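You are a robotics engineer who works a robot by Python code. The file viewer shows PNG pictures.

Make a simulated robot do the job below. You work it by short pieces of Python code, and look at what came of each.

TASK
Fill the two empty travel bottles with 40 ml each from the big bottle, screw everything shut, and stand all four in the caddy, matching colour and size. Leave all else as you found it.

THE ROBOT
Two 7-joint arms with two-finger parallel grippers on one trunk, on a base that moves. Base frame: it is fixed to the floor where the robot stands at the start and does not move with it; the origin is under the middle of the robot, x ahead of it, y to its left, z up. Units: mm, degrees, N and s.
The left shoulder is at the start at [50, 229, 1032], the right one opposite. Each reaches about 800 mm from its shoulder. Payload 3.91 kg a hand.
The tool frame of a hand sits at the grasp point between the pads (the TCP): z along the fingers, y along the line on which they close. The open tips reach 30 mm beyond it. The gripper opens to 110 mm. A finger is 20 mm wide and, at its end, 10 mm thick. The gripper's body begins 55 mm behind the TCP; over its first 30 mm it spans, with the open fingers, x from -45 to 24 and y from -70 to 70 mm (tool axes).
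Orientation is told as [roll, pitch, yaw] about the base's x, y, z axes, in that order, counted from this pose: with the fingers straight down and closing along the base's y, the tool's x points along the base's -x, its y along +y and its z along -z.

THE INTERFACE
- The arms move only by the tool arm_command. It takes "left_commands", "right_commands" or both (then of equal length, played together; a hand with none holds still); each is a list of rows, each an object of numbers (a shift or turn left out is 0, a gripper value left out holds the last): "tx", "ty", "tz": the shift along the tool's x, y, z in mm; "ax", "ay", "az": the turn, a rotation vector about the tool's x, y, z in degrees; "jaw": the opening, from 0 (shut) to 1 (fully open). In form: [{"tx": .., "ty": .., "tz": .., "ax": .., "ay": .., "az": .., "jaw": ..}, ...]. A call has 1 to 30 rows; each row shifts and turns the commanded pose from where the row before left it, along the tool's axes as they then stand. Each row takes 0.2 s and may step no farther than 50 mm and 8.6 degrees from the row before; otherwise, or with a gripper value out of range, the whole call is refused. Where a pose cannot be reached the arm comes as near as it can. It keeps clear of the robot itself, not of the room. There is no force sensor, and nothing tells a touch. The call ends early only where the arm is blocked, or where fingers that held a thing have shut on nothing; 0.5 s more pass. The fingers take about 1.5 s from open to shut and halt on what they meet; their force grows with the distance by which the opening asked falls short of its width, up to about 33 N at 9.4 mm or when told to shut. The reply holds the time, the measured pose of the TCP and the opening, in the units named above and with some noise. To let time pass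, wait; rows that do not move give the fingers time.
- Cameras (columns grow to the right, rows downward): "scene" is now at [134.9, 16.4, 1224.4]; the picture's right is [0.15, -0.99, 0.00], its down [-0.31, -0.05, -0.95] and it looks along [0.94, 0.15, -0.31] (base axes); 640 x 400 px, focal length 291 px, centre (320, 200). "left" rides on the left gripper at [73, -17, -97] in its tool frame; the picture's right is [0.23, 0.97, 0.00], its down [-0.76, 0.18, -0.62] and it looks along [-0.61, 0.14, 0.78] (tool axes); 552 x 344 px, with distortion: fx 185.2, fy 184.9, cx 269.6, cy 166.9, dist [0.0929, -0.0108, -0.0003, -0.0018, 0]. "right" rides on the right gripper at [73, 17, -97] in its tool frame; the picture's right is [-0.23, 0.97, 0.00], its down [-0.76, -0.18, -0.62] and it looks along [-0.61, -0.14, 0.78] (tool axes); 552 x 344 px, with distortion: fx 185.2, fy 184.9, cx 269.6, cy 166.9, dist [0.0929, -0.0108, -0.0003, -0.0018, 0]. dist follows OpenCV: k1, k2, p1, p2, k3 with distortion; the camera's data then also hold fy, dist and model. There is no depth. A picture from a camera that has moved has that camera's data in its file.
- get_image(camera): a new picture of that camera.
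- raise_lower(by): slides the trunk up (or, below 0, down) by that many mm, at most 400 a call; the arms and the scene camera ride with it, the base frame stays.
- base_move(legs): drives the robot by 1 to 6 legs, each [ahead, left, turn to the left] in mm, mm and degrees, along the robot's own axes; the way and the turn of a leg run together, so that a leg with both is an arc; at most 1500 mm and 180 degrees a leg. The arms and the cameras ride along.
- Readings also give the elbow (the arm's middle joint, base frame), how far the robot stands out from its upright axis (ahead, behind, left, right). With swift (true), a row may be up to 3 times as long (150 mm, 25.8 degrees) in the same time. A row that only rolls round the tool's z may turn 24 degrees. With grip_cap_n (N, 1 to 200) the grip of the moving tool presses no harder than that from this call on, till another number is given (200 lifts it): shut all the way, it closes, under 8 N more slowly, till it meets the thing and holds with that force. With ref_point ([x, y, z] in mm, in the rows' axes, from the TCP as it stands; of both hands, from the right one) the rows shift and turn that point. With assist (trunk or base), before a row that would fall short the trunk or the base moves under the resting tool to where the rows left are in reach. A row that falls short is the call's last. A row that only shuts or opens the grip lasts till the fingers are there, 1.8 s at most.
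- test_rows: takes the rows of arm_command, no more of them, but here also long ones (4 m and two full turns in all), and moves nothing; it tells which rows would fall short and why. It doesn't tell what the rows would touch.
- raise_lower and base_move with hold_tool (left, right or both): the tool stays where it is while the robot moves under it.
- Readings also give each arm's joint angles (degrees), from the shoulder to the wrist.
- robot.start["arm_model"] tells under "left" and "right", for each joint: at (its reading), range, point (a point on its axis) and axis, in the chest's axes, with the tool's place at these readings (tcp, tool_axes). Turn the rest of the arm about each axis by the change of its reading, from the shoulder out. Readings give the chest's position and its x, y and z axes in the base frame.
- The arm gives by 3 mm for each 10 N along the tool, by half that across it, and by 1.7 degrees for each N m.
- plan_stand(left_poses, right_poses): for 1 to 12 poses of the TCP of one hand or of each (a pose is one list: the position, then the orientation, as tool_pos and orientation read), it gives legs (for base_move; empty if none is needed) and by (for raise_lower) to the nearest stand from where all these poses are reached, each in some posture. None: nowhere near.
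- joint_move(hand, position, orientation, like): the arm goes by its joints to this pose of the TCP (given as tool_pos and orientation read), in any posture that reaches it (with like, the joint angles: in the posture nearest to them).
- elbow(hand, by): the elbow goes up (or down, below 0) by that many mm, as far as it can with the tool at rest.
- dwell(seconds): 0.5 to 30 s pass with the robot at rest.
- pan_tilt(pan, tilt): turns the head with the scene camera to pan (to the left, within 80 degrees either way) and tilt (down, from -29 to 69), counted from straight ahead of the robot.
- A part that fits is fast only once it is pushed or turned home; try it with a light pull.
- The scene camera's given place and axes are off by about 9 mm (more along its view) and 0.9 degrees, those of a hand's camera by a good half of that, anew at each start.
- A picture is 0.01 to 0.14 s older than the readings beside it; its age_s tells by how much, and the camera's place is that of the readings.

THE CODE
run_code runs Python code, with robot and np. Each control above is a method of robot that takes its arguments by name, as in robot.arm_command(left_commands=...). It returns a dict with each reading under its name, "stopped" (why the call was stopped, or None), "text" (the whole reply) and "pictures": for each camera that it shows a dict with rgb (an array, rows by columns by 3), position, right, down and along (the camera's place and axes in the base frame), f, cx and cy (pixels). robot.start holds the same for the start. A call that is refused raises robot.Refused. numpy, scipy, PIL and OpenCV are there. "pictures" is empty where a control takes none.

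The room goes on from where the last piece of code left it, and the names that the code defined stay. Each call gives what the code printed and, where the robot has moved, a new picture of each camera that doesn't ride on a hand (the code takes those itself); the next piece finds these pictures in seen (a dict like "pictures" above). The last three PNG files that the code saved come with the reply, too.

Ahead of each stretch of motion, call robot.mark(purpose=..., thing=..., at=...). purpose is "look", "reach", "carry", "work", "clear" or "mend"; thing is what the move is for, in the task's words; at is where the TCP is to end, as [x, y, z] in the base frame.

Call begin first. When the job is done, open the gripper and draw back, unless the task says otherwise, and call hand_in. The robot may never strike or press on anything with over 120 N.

Request:
begin()

```text
The code runs in /workdir/runs/start0.
t: 0.0
left_tool_pos: [464.1, 298.7, 1043.2]
left_orientation: [0.1, 0.0, 0.1]
left_finger_gap: 109.8
left_joint angles: [108.1, 51.6, -78.9, 88.8, -78.3, 115.2, -139.0]
left_elbow: [245.2, 460.4, 1102.7]
right_tool_pos: [407.7, -84.6, 1099.6]
right_orientation: [0.0, 0.0, 0.0]
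right_finger_gap: 110.2
right_joint angles: [114.0, 23.9, -73.5, 88.7, 113.6, -115.2, 73.4]
right_elbow: [315.4, -335.5, 1153.4]
trunk travel left (down, up): [-252.0, 251.0]
robot x, y, heading: [0.2, -0.4, -0.1]
stands out: [511.0, 295.0, 526.0, 405.0]
chest position: [-0.3, -0.5, 1031.8]
chest axes: [[1.0, 0.0, 0.0], [0.0, 1.0, 0.0], [0.0, 0.0, 1.0]]
head pan, tilt: [8.8, 18.3]
at 0 s; pictures: scene
```

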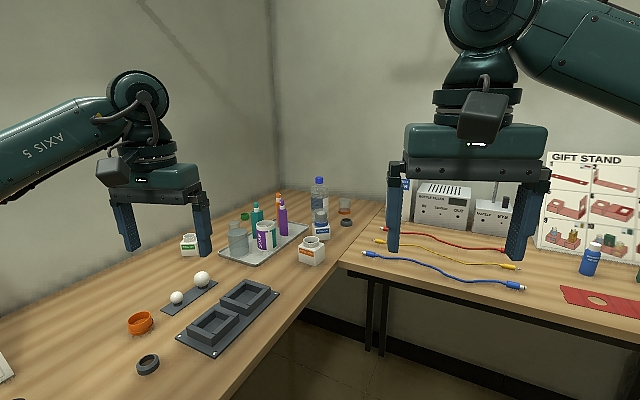

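```python
import numpy as np, cv2
from PIL import Image
print(robot.start.keys())
print(robot.start['arm_model'])
def save(p,name,scale=2,crop=None):
    im=Image.fromarray(p['rgb'] if isinstance(p,dict) else p)
    if crop: im=im.crop(crop)
    im=im.resize((int(im.width*scale),int(im.height*scale)),Image.LANCZOS); im.save(name)
r=robot.get_image(camera='scene'); print(r.keys()); print(r['text'])
S=r['pictures']['scene']; print({k:v for k,v in S.items() if k!='rgb'})
save(S,'s.png',4,(100,160,420,400))
for c in ['left','right']:
    p=robot.get_image(camera=c)['pictures'][c]; print({k:v for k,v in p.items() if k!='rgb'}); save(p,c+'.png',2)
```

```text
dict_keys(['stopped', 'text', 't', 'left_tool_pos', 'left_orientation', 'left_finger_gap', 'left_joint angles', 'left_elbow', 'right_tool_pos', 'right_orientation', 'right_finger_gap', 'right_joint angles', 'right_elbow', 'trunk travel left (down, up)', 'robot x, y, heading', 'stands out', 'chest position', 'chest axes', 'head pan, tilt', 'pictures', 'arm_model'])
{'left': {'at': [108.07, 51.6, -78.91, 88.81, -78.25, 115.16, -138.97], 'range': [[-66.0, 170.0], [-23.0, 147.0], [-147.0, 147.0], [2.0, 144.0], [-164.0, 164.0], [-115.0, 115.0], [-172.0, 172.0]], 'point': [[50.0, 164.6, 0.0], [50.0, 229.0, 0.0], [104.9, 301.9, 17.9], [246.5, 459.7, 68.2], [323.6, 418.7, 112.7], [463.1, 297.7, 199.4], [463.1, 297.7, 144.4]], 'axis': [[0.0, -1.0, 0.0], [-0.3103, 0.0, 0.9507], [-0.5905, -0.7837, -0.1927], [0.4477, -0.1194, -0.8862], [-0.6835, 0.5932, -0.4253], [0.6556, 0.7551, -0.0003], [0.0001, 0.0004, 1.0]], 'slides': [False, False, False, False, False, False, False], 'tcp': [463.1, 297.6, 9.4], 'tool_axes': [[-1.0, -0.0011, 0.0001], [-0.0011, 1.0, -0.0004], [-0.0001, -0.0004, -1.0]]}, 'right': {'at': [114.03, 23.92, -73.54, 88.73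, 113.63, -115.17, 73.42], 'range': [[-66.0, 170.0], [-23.0, 147.0], [-147.0, 147.0], [2.0, 144.0], [-164.0, 164.0], [-115.0, 115.0], [-172.0, 172.0]], 'point': [[50.0, -164.6, 0.0], [50.0, -229.0, 0.0], [127.6, -266.7, 34.6], [313.6, -337.2, 123.7], [355.0, -262.4, 171.8], [407.7, -85.4, 258.5], [407.7, -85.4, 203.5]], 'axis': [[0.0, -1.0, 0.0], [0.4072, 0.0, -0.9134], [0.8349, -0.4055, 0.3722], [-0.4954, -0.259, 0.8292], [0.2582, 0.8675, 0.4252], [0.9584, -0.2853, 0.0], [0.0, 0.0, -1.0]], 'slides': [False, False, False, False, False, False, False], 'tcp': [407.7, -85.4, 68.5], 'tool_axes': [[-1.0, 0.0, 0.0], [0.0, 1.0, 0.0], [0.0, 0.0, -1.0]]}}
dict_keys(['stopped', 'text', 'taken', 'pictures'])
taken
{'position': array([ 134.9,   16.4, 1224.4]), 'right': array([ 0.1533, -0.9882,  0.    ]), 'down': array([-0.3099, -0.0481, -0.9495]), 'along': array([ 0.9383,  0.1456, -0.3136]), 'f': 291.1, 'cx': 320.0, 'cy': 200.0, 'age_s': 0.08}
{'position': array([ 389. ,  280.5, 1138.8]), 'right': array([-0.229 ,  0.9734, -0.0015]), 'down': array([0.7616, 0.1801, 0.6226]), 'along': array([ 0.6063,  0.1414, -0.7826]), 'f': 185.2, 'cx': 269.6, 'cy': 166.9, 'fy': 184.9, 'dist': array([ 0.0929, -0.0108, -0.0003, -0.0018,  0.    ]), 'model': 'radial', 'age_s': 0.08}
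{'position': array([ 334.4,  -68.8, 1198.3]), 'right': array([2.268e-01, 9.739e-01, 2.000e-04]), 'down': array([ 0.7615, -0.1775,  0.6234]), 'along': array([ 0.6072, -0.1413, -0.7818]), 'f': 185.2, 'cx': 269.6, 'cy': 166.9, 'fy': 184.9, 'dist': array([ 0.0929, -0.0108, -0.0003, -0.0018,  0.    ]), 'model': 'radial', 'age_s': 0.09}
at 0 s; pictures: s.png, left.png, right.png
```

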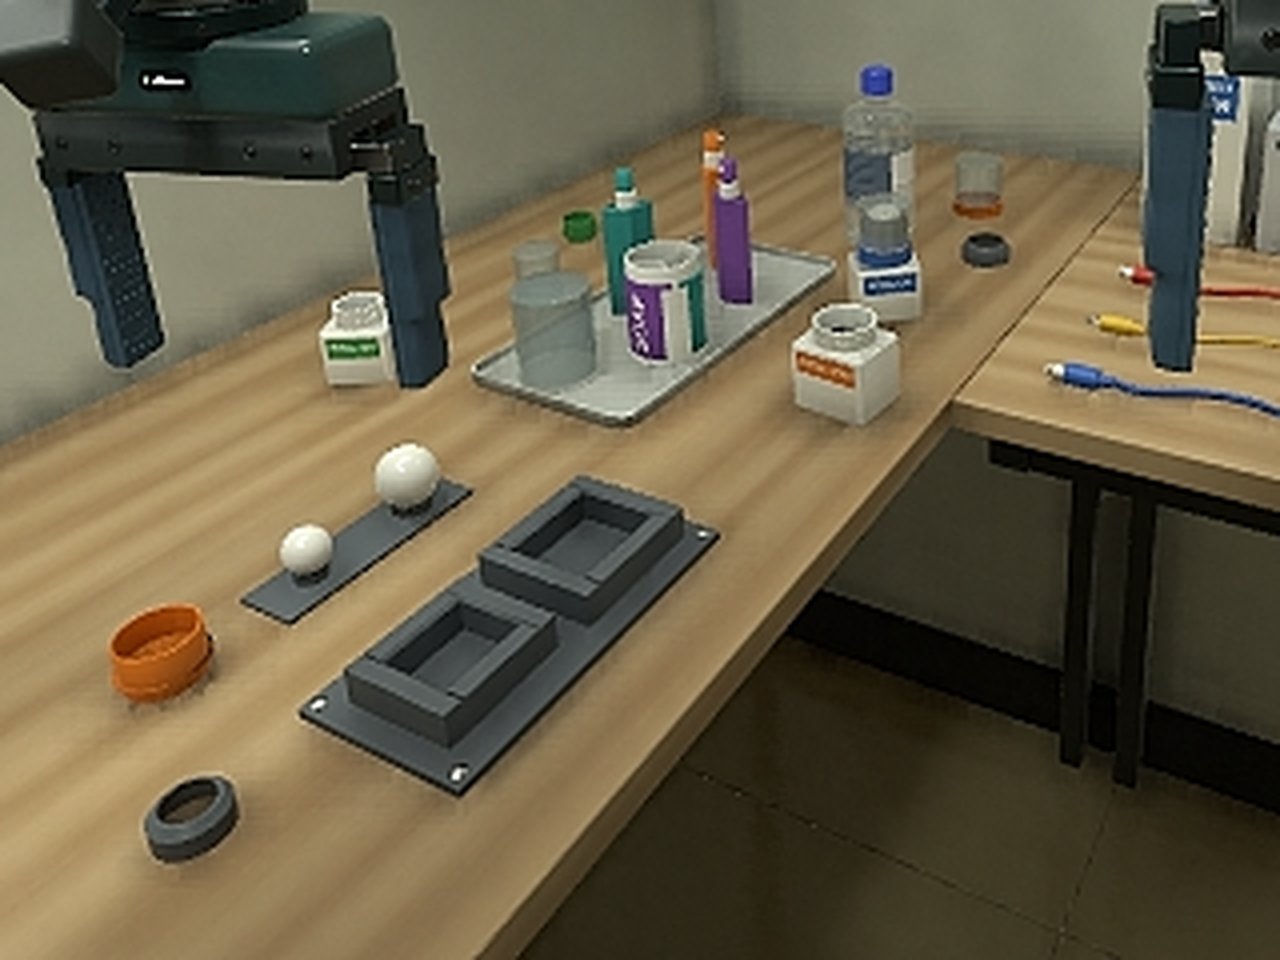

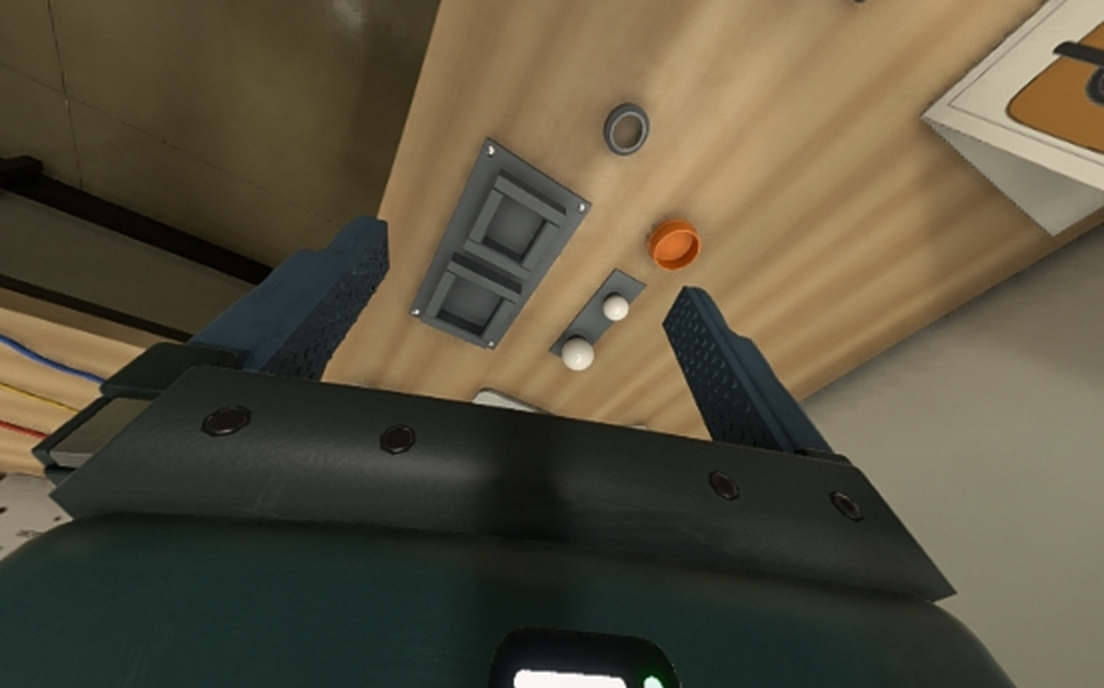

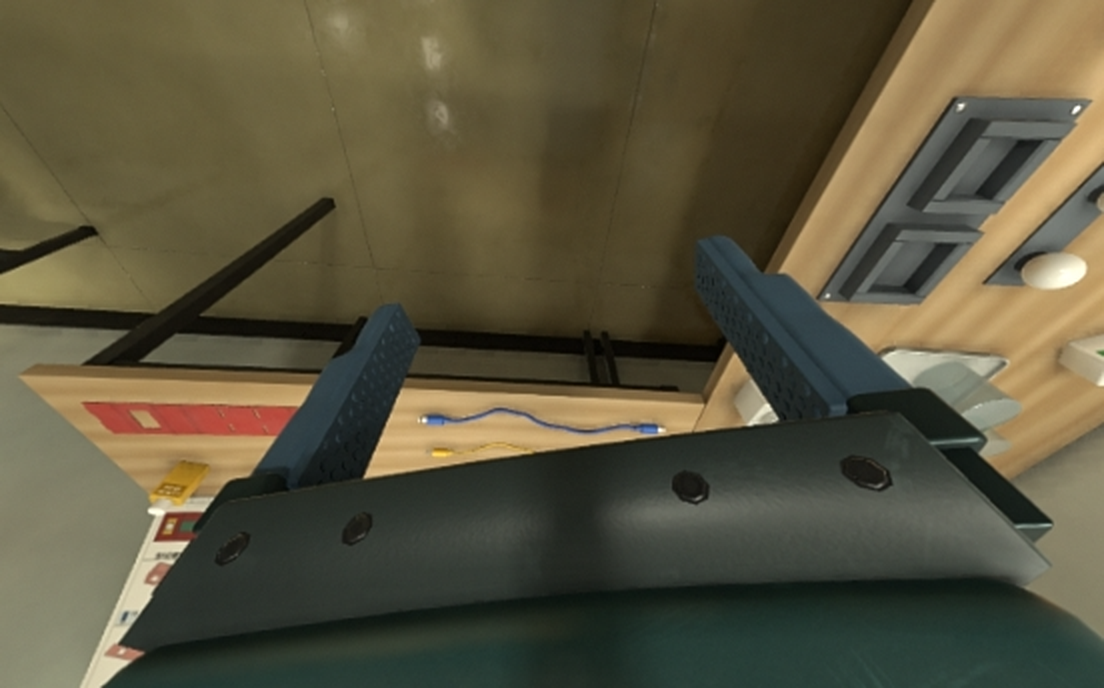

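```python
robot.mark(purpose='look',thing='travel bottles, big bottle and caddy',at=[464,299,1043])
P={}
for name,(pan,tilt) in {'a':(-45,25),'b':(65,28)}.items():
    r=robot.pan_tilt(pan=pan,tilt=tilt)
    P[name]=r['pictures']['scene'] if r['pictures'] else robot.get_image(camera='scene')['pictures']['scene']
    save(P[name],name+'.png',2)
print(r['text'])
```

```text
t: 3.9
left_tool_pos: [464.1, 298.7, 1043.2]
left_orientation: [0.1, 0.0, 0.1]
left_finger_gap: 109.8
left_joint angles: [108.1, 51.6, -78.9, 88.8, -78.2, 115.2, -139.0]
left_elbow: [247.9, 458.4, 1099.0]
right_tool_pos: [407.7, -84.6, 1099.6]
right_orientation: [0.0, 0.0, 0.0]
right_finger_gap: 110.2
right_joint angles: [114.0, 23.9, -73.5, 88.7, 113.6, -115.2, 73.4]
right_elbow: [315.4, -335.5, 1153.4]
trunk travel left (down, up): [-252.0, 251.0]
robot x, y, heading: [0.2, -0.4, -0.1]
stands out: [511.0, 295.0, 526.0, 405.0]
chest position: [-0.3, -0.5, 1031.8]
chest axes: [[1.0, 0.0, 0.0], [0.0, 1.0, 0.0], [0.0, 0.0, 1.0]]
head pan, tilt: [65.0, 27.9]
at 4 s; pictures: scene, a.png, b.png
```

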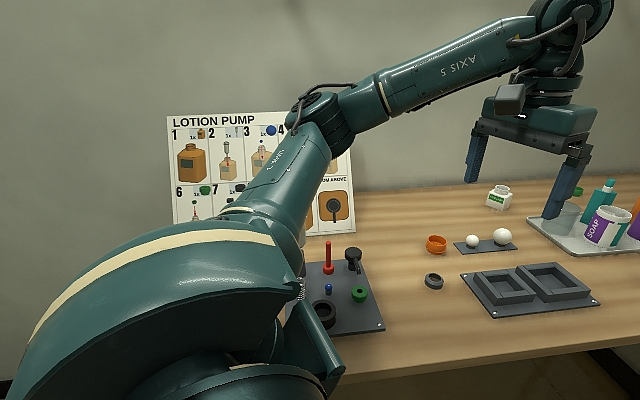

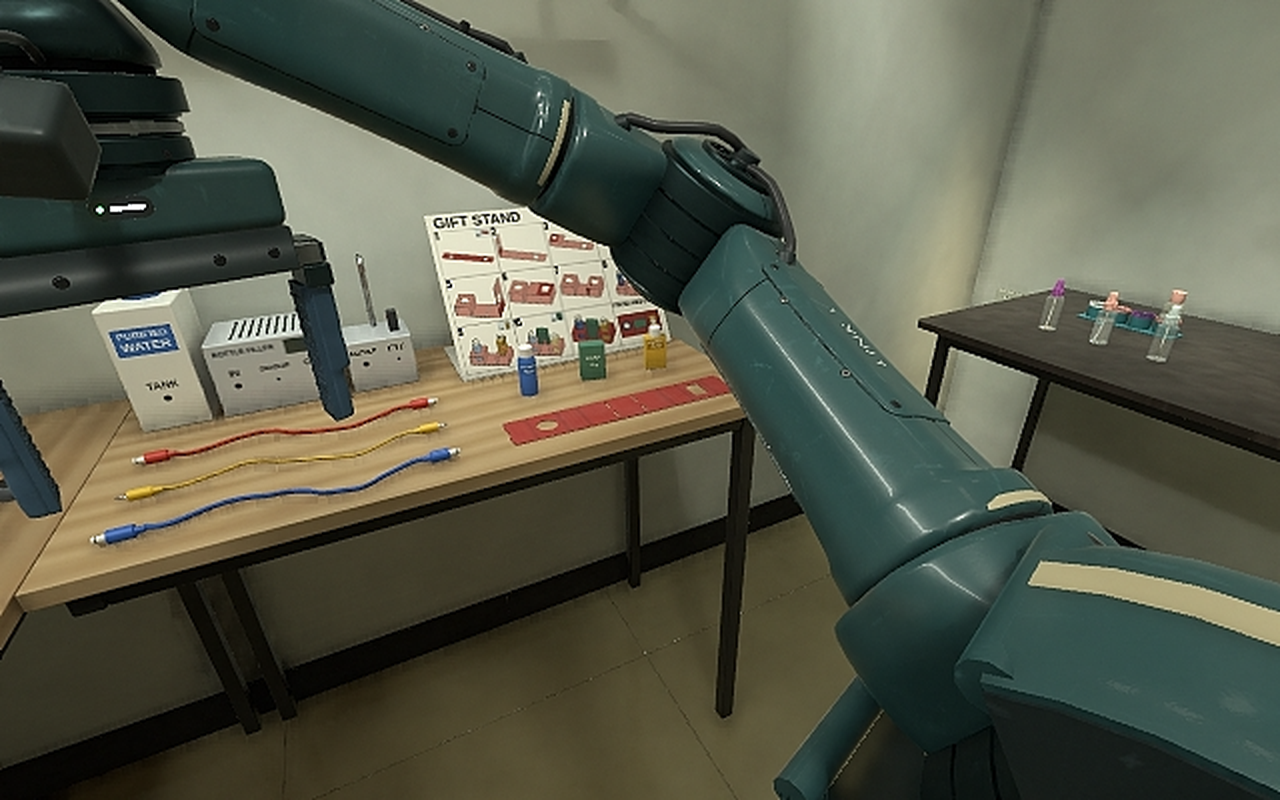

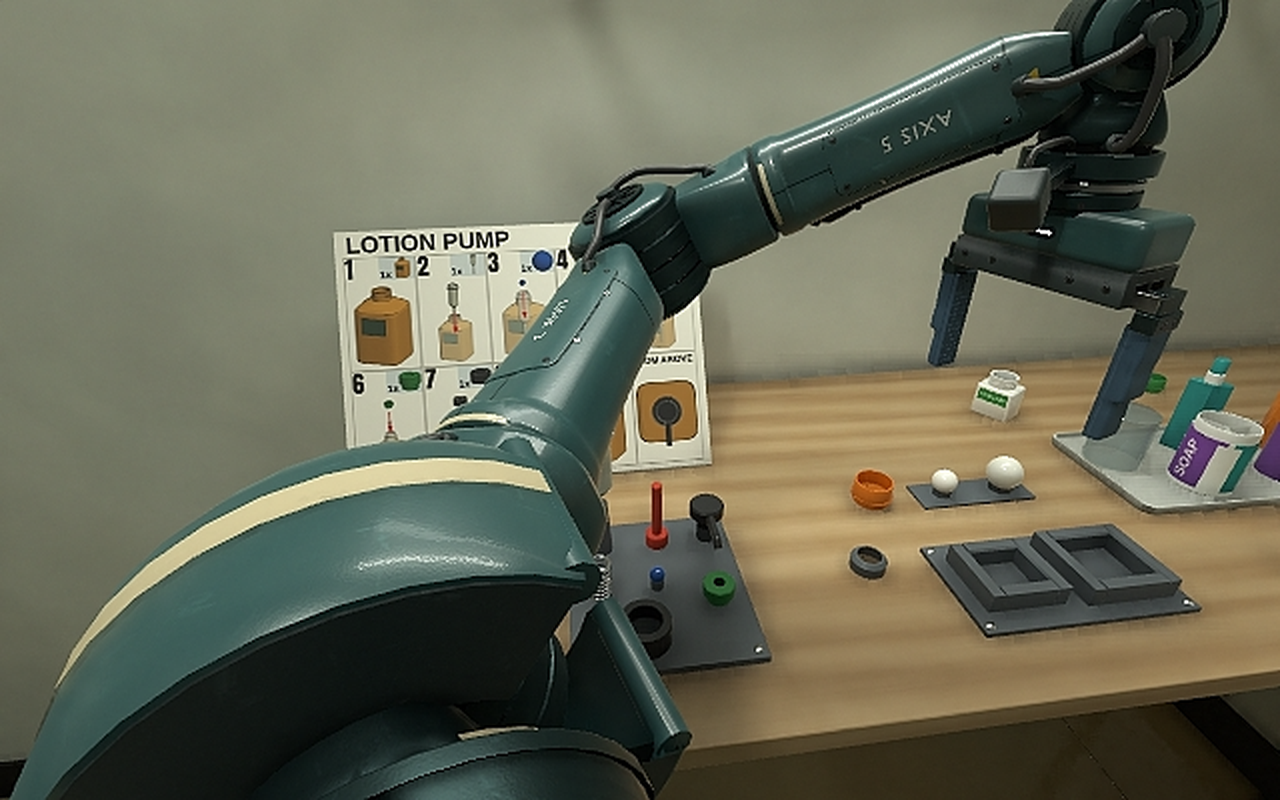

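```python
r=robot.pan_tilt(pan=-80,tilt=22)
P['c']=robot.get_image(camera='scene')['pictures']['scene']
save(P['c'],'c.png',2)
print({k:v for k,v in P['c'].items() if k!='rgb'})
print({k:v for k,v in P['a'].items() if k!='rgb'})
```

```text
{'position': array([  47.6, -103.8, 1217.8]), 'right': array([-0.9849, -0.1732,  0.    ]), 'down': array([-0.0649,  0.3687, -0.9273]), 'along': array([ 0.1606, -0.9133, -0.3744]), 'f': 291.1, 'cx': 320.0, 'cy': 200.0, 'age_s': 0.07}
{'position': array([ 103.5,  -74.1, 1211.9]), 'right': array([-0.7065, -0.7077,  0.    ]), 'down': array([-0.3001,  0.2996, -0.9057]), 'along': array([ 0.6409, -0.6399, -0.424 ]), 'f': 291.1, 'cx': 320.0, 'cy': 200.0, 'age_s': 0.074}
at 7 s; pictures: scene, c.png
```

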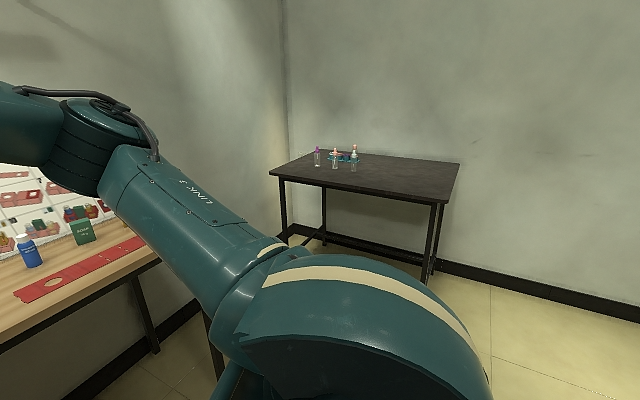

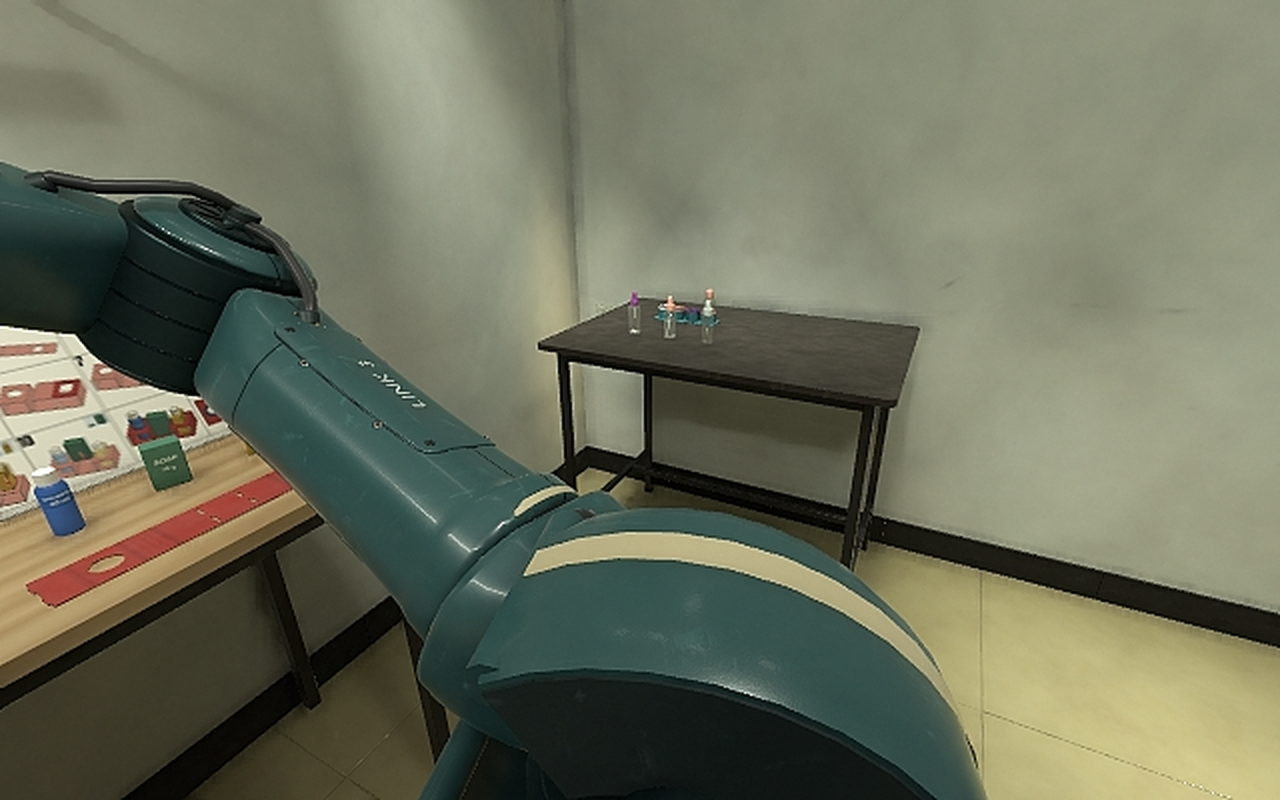

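```python
def ray(p,u,v):
    if 'dist' in p:
        K=np.array([[p['f'],0,p['cx']],[0,p['fy'],p['cy']],[0,0,1]])
        x,y=cv2.undistortPointsIter(np.array([[[u,v]]],float),K,np.array(p['dist'],float),None,None,(3,100,1e-9))[0,0]
    else:
        x=(u-p['cx'])/p['f']; y=(v-p['cy'])/p['f']
    d=p['along']+x*p['right']+y*p['down']
    return np.array(p['position'],float), d/np.linalg.norm(d)
def onz(p,u,v,z):
    o,d=ray(p,u,v); return o+d*(z-o[2])/d[2]
def tri(obs):
    A=np.zeros((3,3));b=np.zeros(3);L=[]
    for p,u,v in obs:
        o,d=ray(p,u,v);M=np.eye(3)-np.outer(d,d);A+=M;b+=M@o;L.append((o,M))
    x=np.linalg.solve(A,b)
    return x,[round(float(np.linalg.norm(M@(x-o))),1) for o,M in L]
def proj(p,X):
    X=np.atleast_2d(X)-p['position']
    c=np.stack([X@p['right'],X@p['down'],X@p['along']],1)
    x=c[:,0]/c[:,2];y=c[:,1]/c[:,2]
    if 'dist' in p:
        k1,k2,p1,p2,k3=p['dist'];r2=x*x+y*y;s=1+k1*r2+k2*r2**2+k3*r2**3
        x,y=x*s+2*p1*x*y+p2*(r2+2*x*x),y*s+p1*(r2+2*y*y)+2*p2*x*y
    return np.stack([p['cx']+p['f']*x,p['cy']+p.get('fy',p['f'])*y],1)
np.set_printoptions(precision=1,suppress=True)
c=P['c']
save(c,'c1.png',10,(300,135,380,185))
save(P['a'],'a1.png',10,(500,130,610,190))
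print('floor wall',onz(c,873/2,540/2,0),onz(c,639,323,0),onz(c,585/2,468/2,0),'legs',onz(c,650/2,491/2,0),onz(c,866/2,549/2,0))
for z in (700,750,800):
    print(z,[onz(c,u/2,v/2,z) for u,v in [(538,343),(897,402),(920,327),(640,297),(634,333),(669,338),(708,343)]])
print('left table')
print(tri([(S,100+457/4,160+773/4),(P['b'],1189/2,603/2)]))
Lp=robot.get_image(camera='left')['pictures']['left']
print(tri([(S,100+457/4,160+773/4),(Lp,491/2,150/2),(P['b'],990/2,627/2)]))
print([onz(P['a'],u/2,v/2,0) for u,v in [(723,716),(634,585),(250,730)]])
```

```text
floor wall [ -460.3 -1926.2     0. ] [-1456.1 -1609.4     0. ] [  668.4 -2258.      0. ] legs [  360.7 -2117.2     0. ] [ -426.9 -1868.      0. ]
700 [array([  667.4, -1781.7,   700. ]), array([ -328.7, -1459.4,   700. ]), array([ -564.1, -2195.7,   700. ]), array([  471.2, -2512.6,   700. ]), array([  392.3, -1949.1,   700. ]), array([  270.1, -1909.4,   700. ]), array([  142.4, -1874.1,   700. ])]
750 [array([  607.6, -1619.7,   750. ]), array([ -292.3, -1328.5,   750. ]), array([ -505. , -1993.7,   750. ]), array([  430.3, -2280. ,   750. ]), array([  359.1, -1770.9,   750. ]), array([  248.6, -1735. ,   750. ]), array([  133.2, -1703.1,   750. ])]
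800 [array([  547.7, -1457.7,   800. ]), array([ -256. , -1197.6,   800. ]), array([ -446. , -1791.7,   800. ]), array([  389.4, -2047.4,   800. ]), array([  325.8, -1592.7,   800. ]), array([  227.1, -1560.7,   800. ]), array([  124.1, -1532.2,   800. ])]
left table
(array([ 309.8,  138.6, 1038.3]), [11.6, 11.6])
(array([469.6, 259.4, 831. ]), [17.1, 5.3, 13.0])
[array([ 602.9, -839.4,    0. ]), array([1044.7, -989.1,    0. ]), array([1324.1,  -68.9,    0. ])]
at 7 s; pictures: c1.png, a1.png
```

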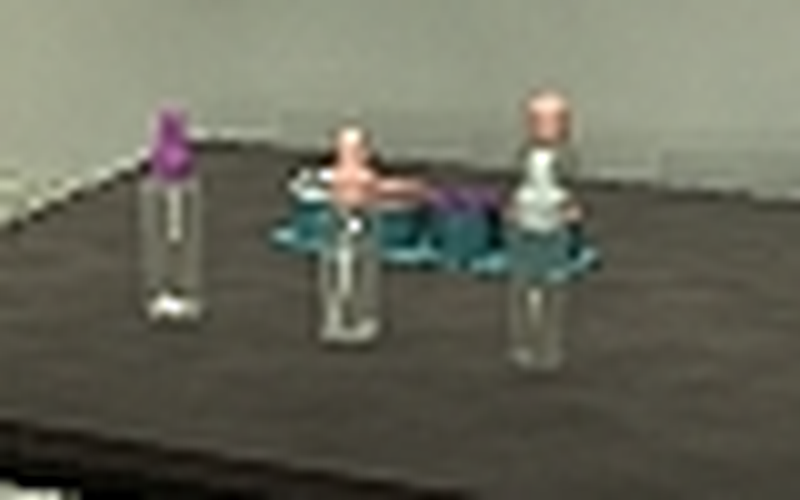

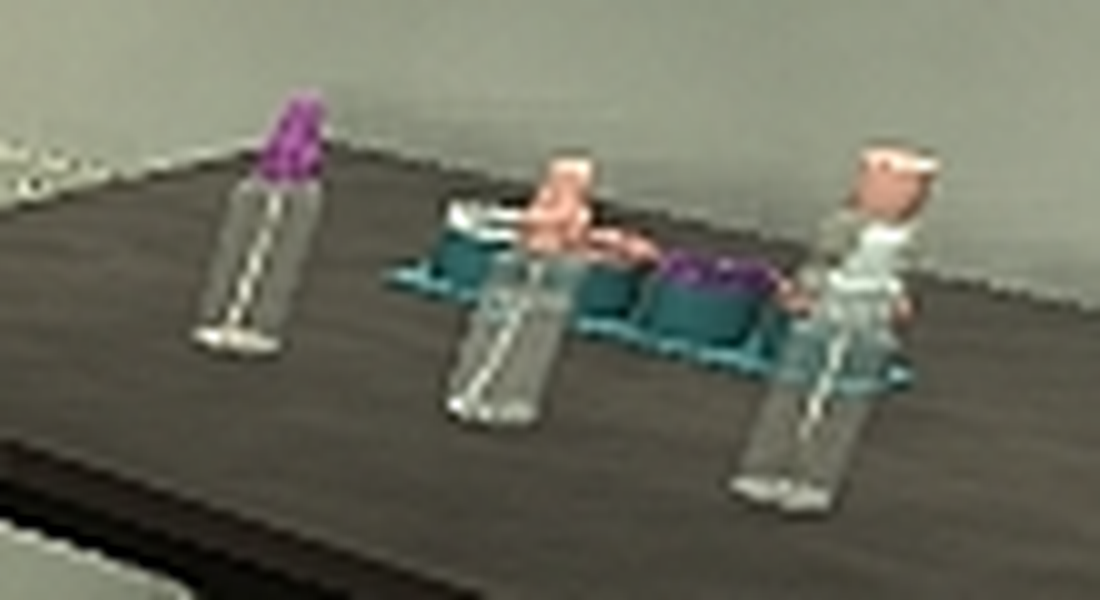

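```python
th=np.radians(-108); 
def T(p): 
    return np.array([p[0]*np.cos(th)+p[1]*np.sin(th),-p[0]*np.sin(th)+p[1]*np.cos(th),p[2]])
Rp=robot.get_image(camera='right')['pictures']['right']
print(tri([(S,100+457/4,160+773/4),(Lp,491/2,150/2),(Rp,960/2,105/2)]))
print(tri([(S,100+703/4,160+535/4),(Lp,416/2,311/2),(Rp,827/2,295/2)]))
for z in (775,830,860):
    print(z,'left table edge',[T(onz(P['b'],u/2,v/2,z)) for u,v in [(690,750),(1279,665)]],T(onz(S,338,261,z)))
    print('right table edge',[T(onz(P['a'],u/2,v/2,z)) for u,v in [(20,597),(745,410)]],[T(onz(c,u/2,v/2,z)) for u,v in [(0,665),(312,503)]])
print(T(np.array([602.9,-839.4,0])),T(np.array([1044.7,-989.1,0])),T(onz(c,312/2,706/2,0)))
```

```text
(array([473.5, 252.9, 826.2]), [11.5, 10.8, 4.2])
(array([647. , 200.1, 822. ]), [11.8, 11.6, 1.0])
775 left table edge [array([-365.7,  109.1,  775. ]), array([-375.7,  621.6,  775. ])] [-358.5  839.2  775. ]
right table edge [array([-322.6,  816.4,  775. ]), array([603., 836., 775.])] [array([169. , 814.5, 775. ]), array([492.1, 818.7, 775. ])]
830 left table edge [array([-333.4,  100.3,  830. ]), array([-342.1,  547.6,  830. ])] [-321.7  751.6  830. ]
right table edge [array([-277.2,  728.9,  830. ]), array([532. , 746.1, 830. ])] [array([158.4, 722.9, 830. ]), array([441.4, 726.6, 830. ])]
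860 left table edge [array([-315.8,   95.6,  860. ]), array([-323.8,  507.2,  860. ])] [-301.5  703.8  860. ]
right table edge [array([-252.4,  681.1,  860. ]), array([493.2, 697. , 860. ])] [array([152.7, 673. , 860. ]), array([413.7, 676.4, 860. ])]
[612.  832.8   0. ] [ 617.9 1299.2    0. ] [ 622.3 1264.7    0. ]
at 7 s; pictures: none, as the robot has not moved
```

```python
robot.mark(purpose='reach',thing='travel bottles on the dark table',at=[150,-1400,1043])
r=robot.base_move(legs=[[80,-400,-45]])
print(r['text'])
```

```text
t: 10.8
left_tool_pos: [457.3, -512.8, 1041.5]
left_orientation: [0.1, 0.0, -45.2]
left_finger_gap: 109.8
left_joint angles: [108.1, 51.6, -78.9, 88.8, -78.3, 115.2, -139.0]
left_elbow: [417.8, -244.5, 1100.8]
right_tool_pos: [147.0, -742.7, 1099.8]
right_orientation: [0.0, 0.0, -45.3]
right_finger_gap: 110.2
right_joint angles: [114.0, 23.9, -73.5, 88.7, 113.6, -115.2, 73.4]
right_elbow: [-99.9, -853.0, 1153.9]
trunk travel left (down, up): [-252.0, 251.0]
robot x, y, heading: [-81.5, -390.7, -45.4]
stands out: [511.0, 295.0, 526.0, 405.0]
chest position: [-79.3, -392.6, 1032.7]
chest axes: [[0.7033, -0.7109, 0.0001], [0.7109, 0.7033, -0.0004], [0.0002, 0.0003, 1.0]]
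head pan, tilt: [-80.0, 22.0]
at 11 s; pictures: scene
```

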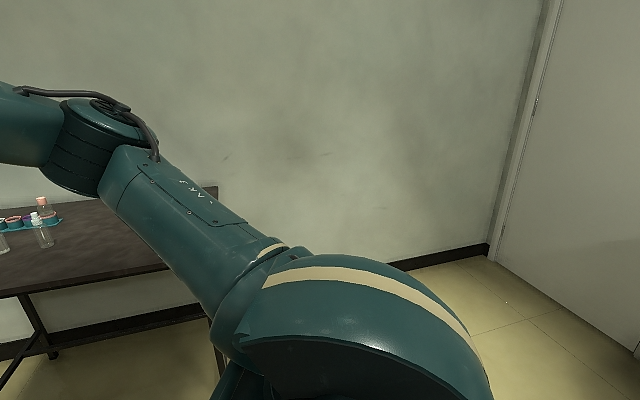

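```python
P['d']=seen['scene']
r=robot.pan_tilt(pan=0,tilt=36)
P['e']=robot.get_image(camera='scene')['pictures']['scene']
save(P['d'],'d1.png',5,(0,160,240,310))
save(P['e'],'e.png',2)
P['eR']=robot.get_image(camera='right')['pictures']['right']
save(P['eR'],'eR.png',2)
```

```text
at 13 s; pictures: scene, d1.png, e.png, eR.png
```

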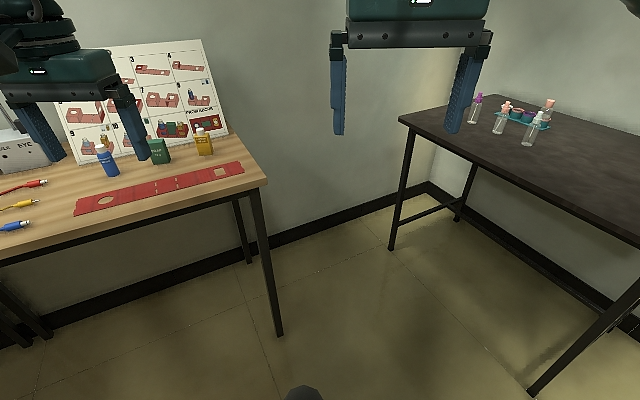

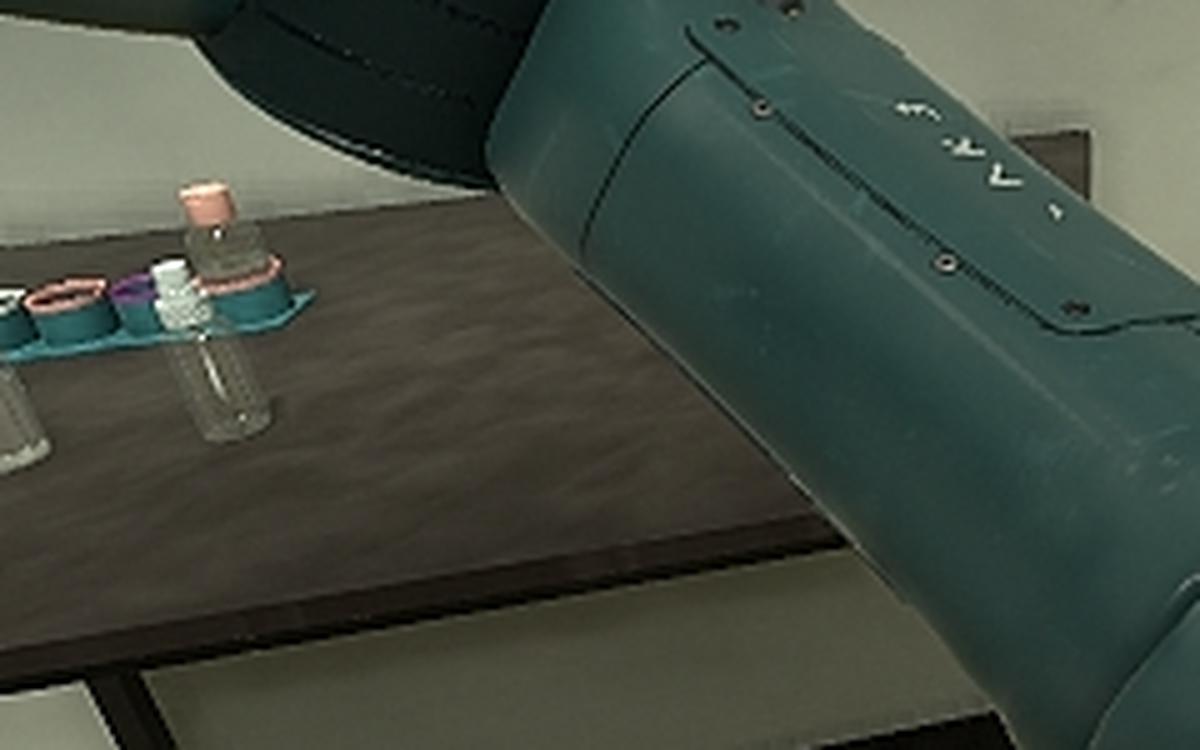

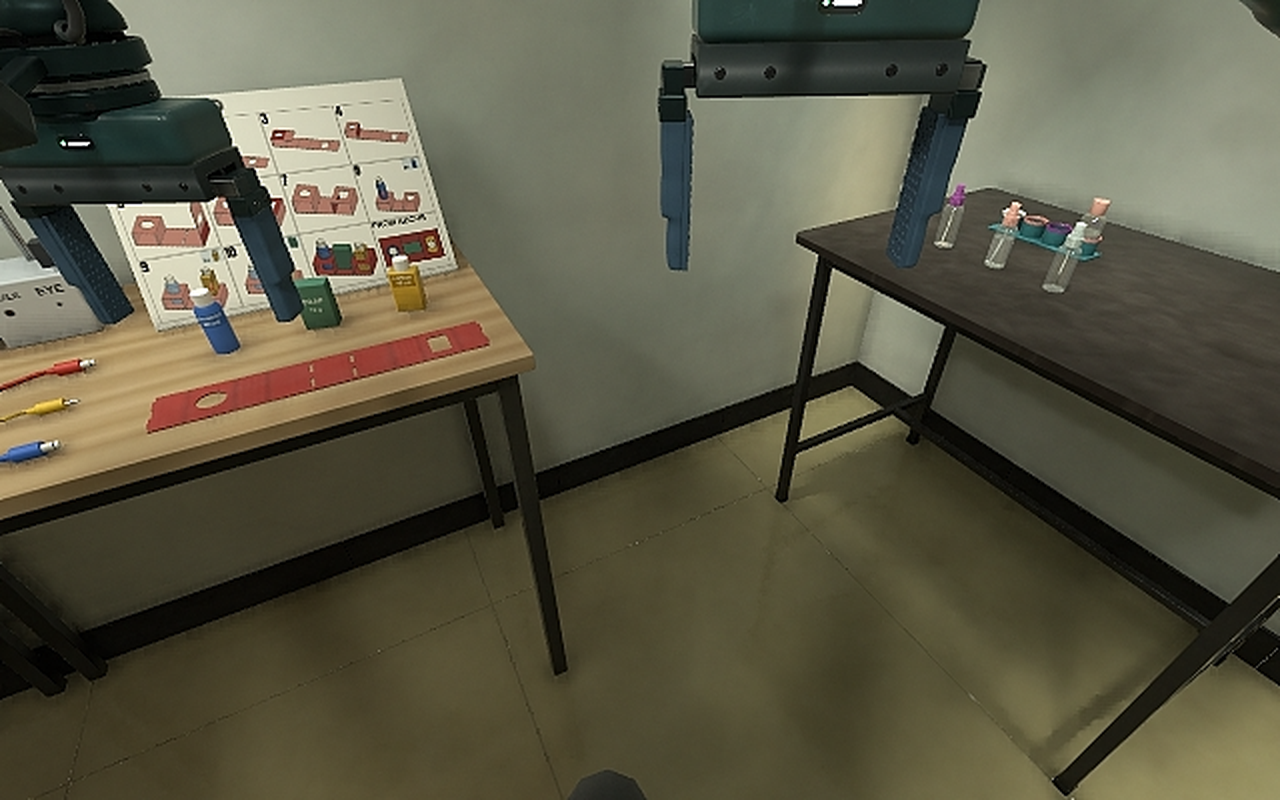

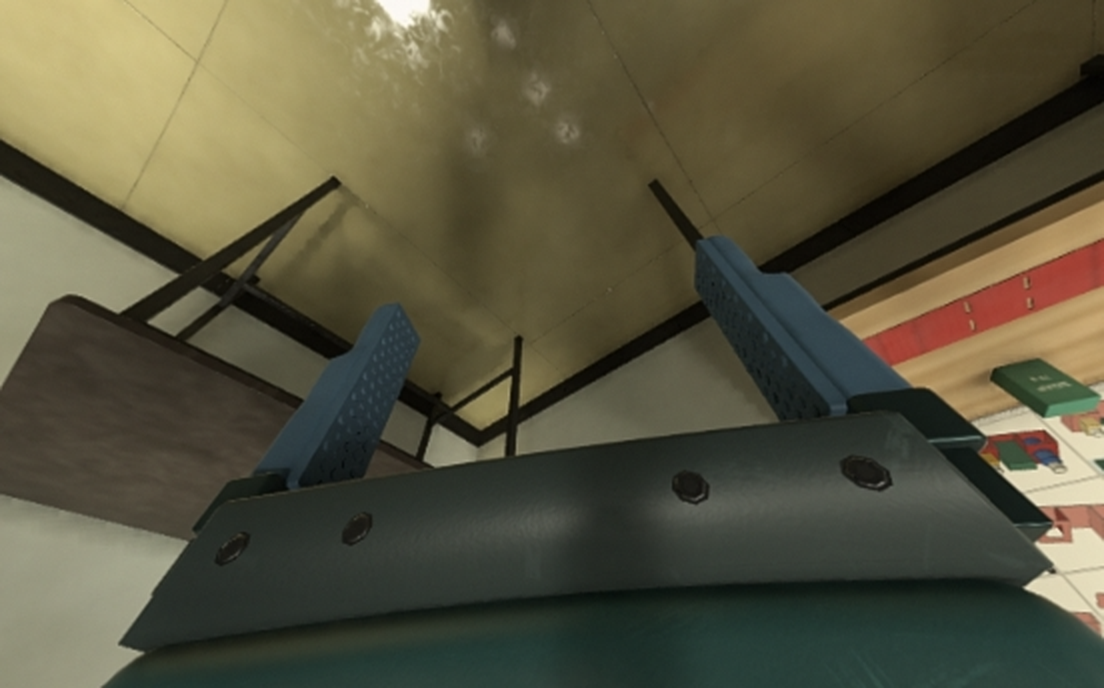

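```python
e=P['e']
def tt(obs):
    x,res=tri(obs); return T(x),res
print('corner',tt([(c,538/2,343/2),(e,797/2,233/2)]))
print('white',tt([(c,708/2,342/2),(e,1055/2,288/2),(P['d'],237/5,160+423/5)]))
print('purple',tt([(c,634/2,332/2),(e,943/2,244/2)]))
print('right corner',tt([(c,897/2,402/2),(P['eR'],54/2,300/2)]))
print('legs',[T(onz(e,u/2,v/2,0)) for u,v in [(561,672),(782,500),(1064,790),(913,442)]])
print('legs R',[T(onz(P['eR'],u/2,v/2,0)) for u,v in [(654,183),(518,338),(336,180)]])
for z in (775,800,820):
    print(z,[T(onz(e,u/2,v/2,z)) for u,v in [(534,356),(797,233),(1279,480),(943,244),(994,264),(1055,288),(1090,255)]])
print('base bit',[onz(e,304,386,z)-np.array([-81.5,-390.7,0]) for z in (100,200,300)])
```

```text
corner (array([1187.9,  949.8,  813.6]), [3.2, 3.2])
white (array([1509. ,  629.4,  764.2]), [10.0, 19.5, 20.4])
purple (array([1348.7,  768.5,  826.1]), [3.6, 3.6])
right corner (array([1257.5,  133.5,  779.2]), [7.8, 7.8])
legs [array([612. , 825.1,  -0. ]), array([1347.9, 1011.7,    0. ]), array([1343. ,  198.5,    0. ]), array([1878.6, 1023.7,    0. ])]
legs R [array([578.6, 813.4,   0. ]), array([1313.3,  995. ,    0. ]), array([1312.9,  187.1,    0. ])]
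775 [array([640.1, 829.3, 775. ]), array([1268.5, 1038.7,  775. ]), array([1241.1,  246.5,  775. ]), array([1481. ,  861.3,  775. ]), array([1481.4,  751.1,  775. ]), array([1481.5,  637.9,  775. ]), array([1678.2,  697.1,  775. ])]
800 [array([629.1, 789.2, 800. ]), array([1219.9,  986. ,  800. ]), array([1194.2,  241.3,  800. ]), array([1419.7,  819.3,  800. ]), array([1420.1,  715.7,  800. ]), array([1420.2,  609.3,  800. ]), array([1605.1,  664.9,  800. ])]
820 [array([620.4, 757.2, 820. ]), array([1181.1,  943.9,  820. ]), array([1156.6,  237.1,  820. ]), array([1370.7,  785.7,  820. ]), array([1371. ,  687.4,  820. ]), array([1371.2,  586.4,  820. ]), array([1546.6,  639.2,  820. ])]
base bit [array([ 433.6, -361.4,  100. ]), array([ 402.3, -336.9,  200. ]), array([ 371. , -312.4,  300. ])]
at 13 s; pictures: none, as the robot has not moved
```

```python
def B(p):
    return np.array([p[0]*np.cos(th)-p[1]*np.sin(th),p[0]*np.sin(th)+p[1]*np.cos(th),p[2]])
def leg(cur,goal):
    d=np.array(goal[:2])-np.array(cur[:2]); dt=np.radians(goal[2]-cur[2]); a=np.radians(cur[2])+dt/2
    v=np.array([[np.cos(a),np.sin(a)],[-np.sin(a),np.cos(a)]])@d/np.sinc(dt/2/np.pi)
    return [float(v[0]),float(v[1]),float(np.degrees(dt))]
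g=B([900,390,0])
L=leg(r['robot x, y, heading'],[g[0],g[1],-108]);print(L)
r=robot.base_move(legs=[L]);print(r['text'])
P['f']=robot.get_image(camera='scene')['pictures']['scene']
P['fR']=robot.get_image(camera='right')['pictures']['right']
P['fL']=robot.get_image(camera='left')['pictures']['left']
save(P['f'],'f.png',2);save(P['fR'],'fR.png',2);save(P['fL'],'fL.png',2)
```

```text
[641.4119995710677, 36.813498662463154, -62.6]
t: 16.4
left_tool_pos: [252.8, -1506.9, 1041.2]
left_orientation: [0.0, 0.0, -106.8]
left_finger_gap: 109.8
left_joint angles: [108.1, 51.6, -78.9, 88.8, -78.2, 115.2, -139.0]
left_elbow: [473.7, -1343.1, 1101.0]
right_tool_pos: [-97.5, -1344.1, 1100.6]
right_orientation: [0.0, 0.0, -106.8]
right_finger_gap: 110.2
right_joint angles: [114.0, 23.9, -73.5, 88.7, 113.6, -115.2, 73.4]
right_elbow: [-310.7, -1180.2, 1156.3]
trunk travel left (down, up): [-252.0, 251.0]
robot x, y, heading: [100.3, -978.8, -106.8]
stands out: [511.0, 295.0, 526.0, 405.0]
chest position: [101.5, -977.8, 1033.2]
chest axes: [[-0.2894, -0.9572, 0.0001], [0.9572, -0.2894, -0.0002], [0.0002, 0.0, 1.0]]
head pan, tilt: [0.0, 35.9]
cut short: leg 1
at 16 s; pictures: scene, f.png, fR.png, fL.png
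```

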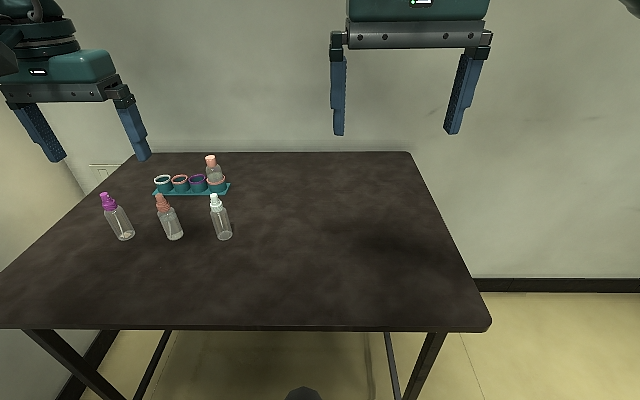

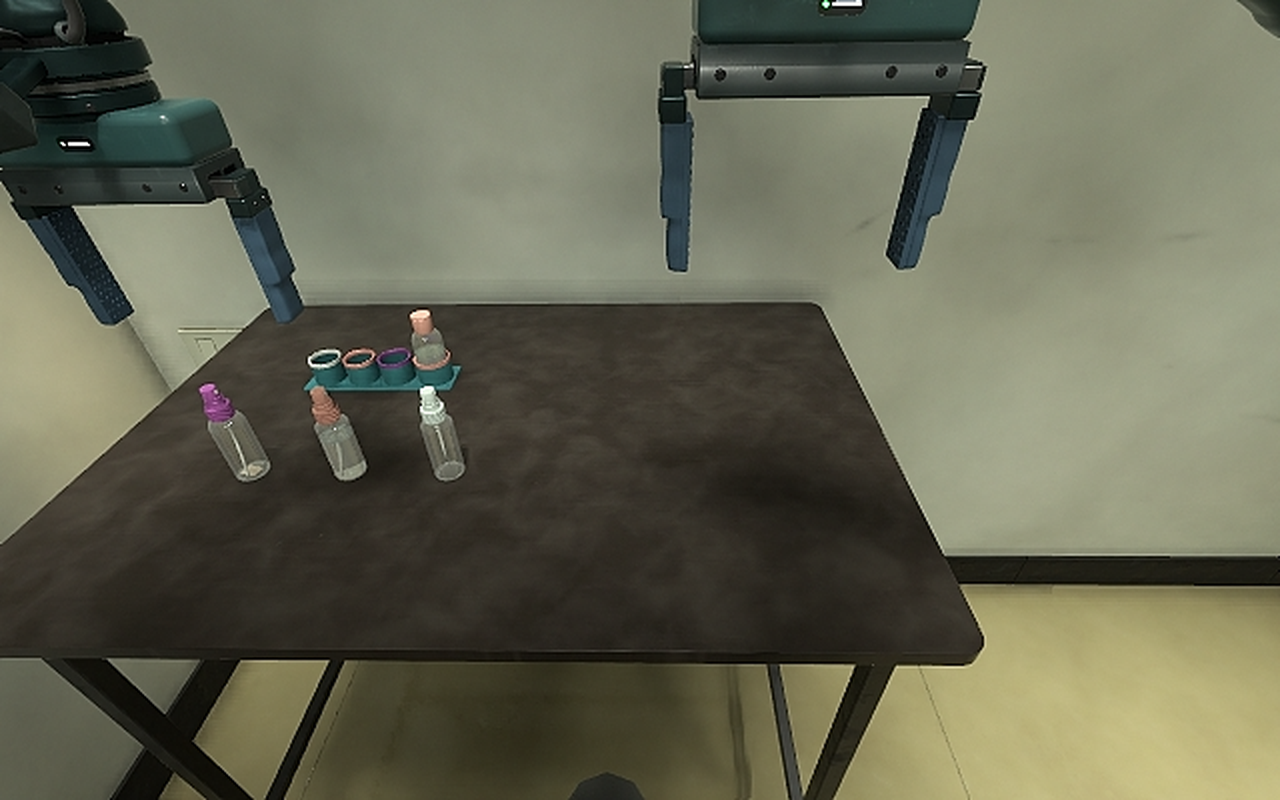

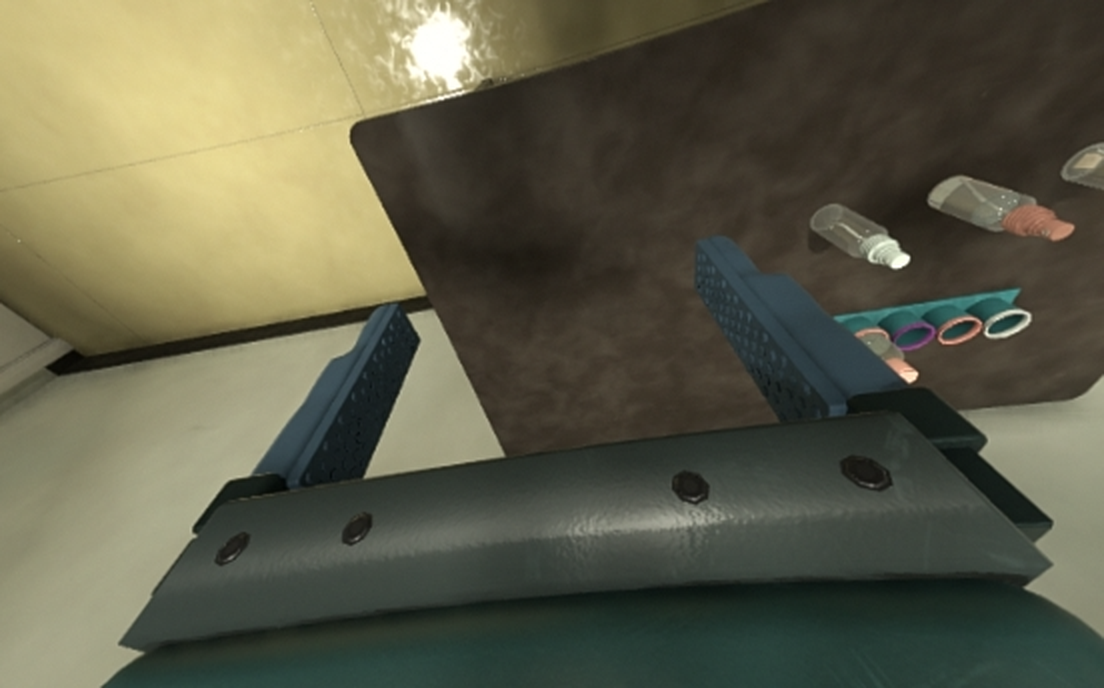

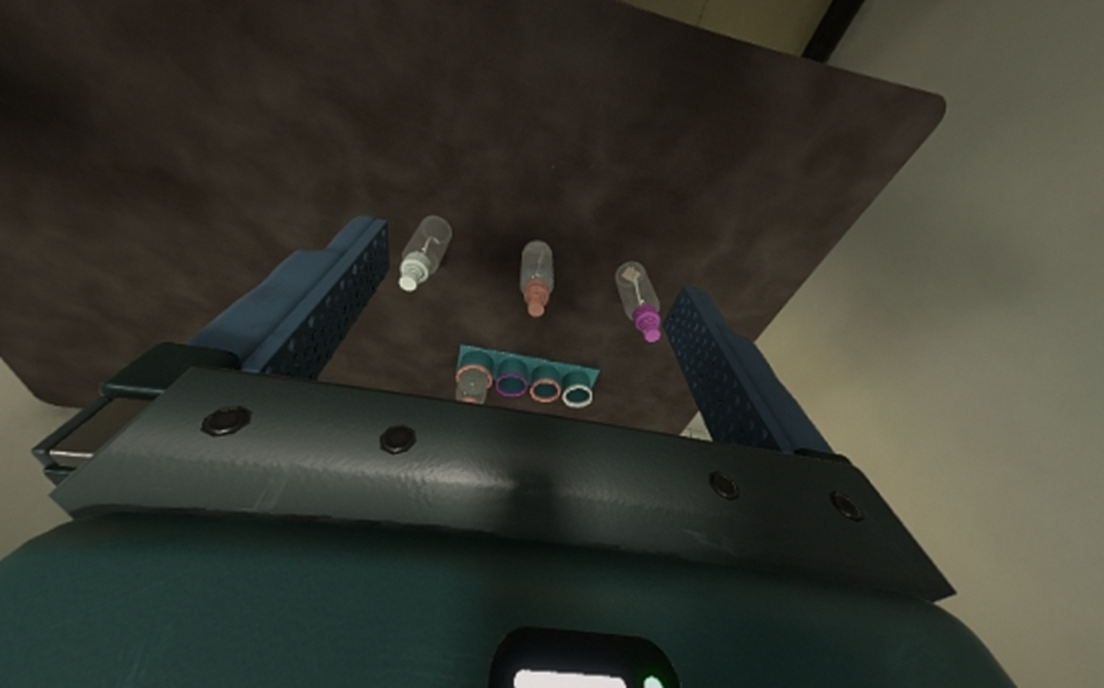

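```python
print(r['stopped'], [k for k in r.keys()])
robot.mark(purpose='look',thing='room between base and table',at=[252.8,-1506.9,1041.2])
r=robot.pan_tilt(pan=0,tilt=62)
P['g']=robot.get_image(camera='scene')['pictures']['scene']
save(P['g'],'g.png',2)
save(P['f'],'f1.png',8,(90,145,250,250))
```

```text
None ['stopped', 'text', 't', 'left_tool_pos', 'left_orientation', 'left_finger_gap', 'left_joint angles', 'left_elbow', 'right_tool_pos', 'right_orientation', 'right_finger_gap', 'right_joint angles', 'right_elbow', 'trunk travel left (down, up)', 'robot x, y, heading', 'stands out', 'chest position', 'chest axes', 'head pan, tilt', 'cut short', 'pictures']
at 18 s; pictures: scene, g.png, f1.png
```

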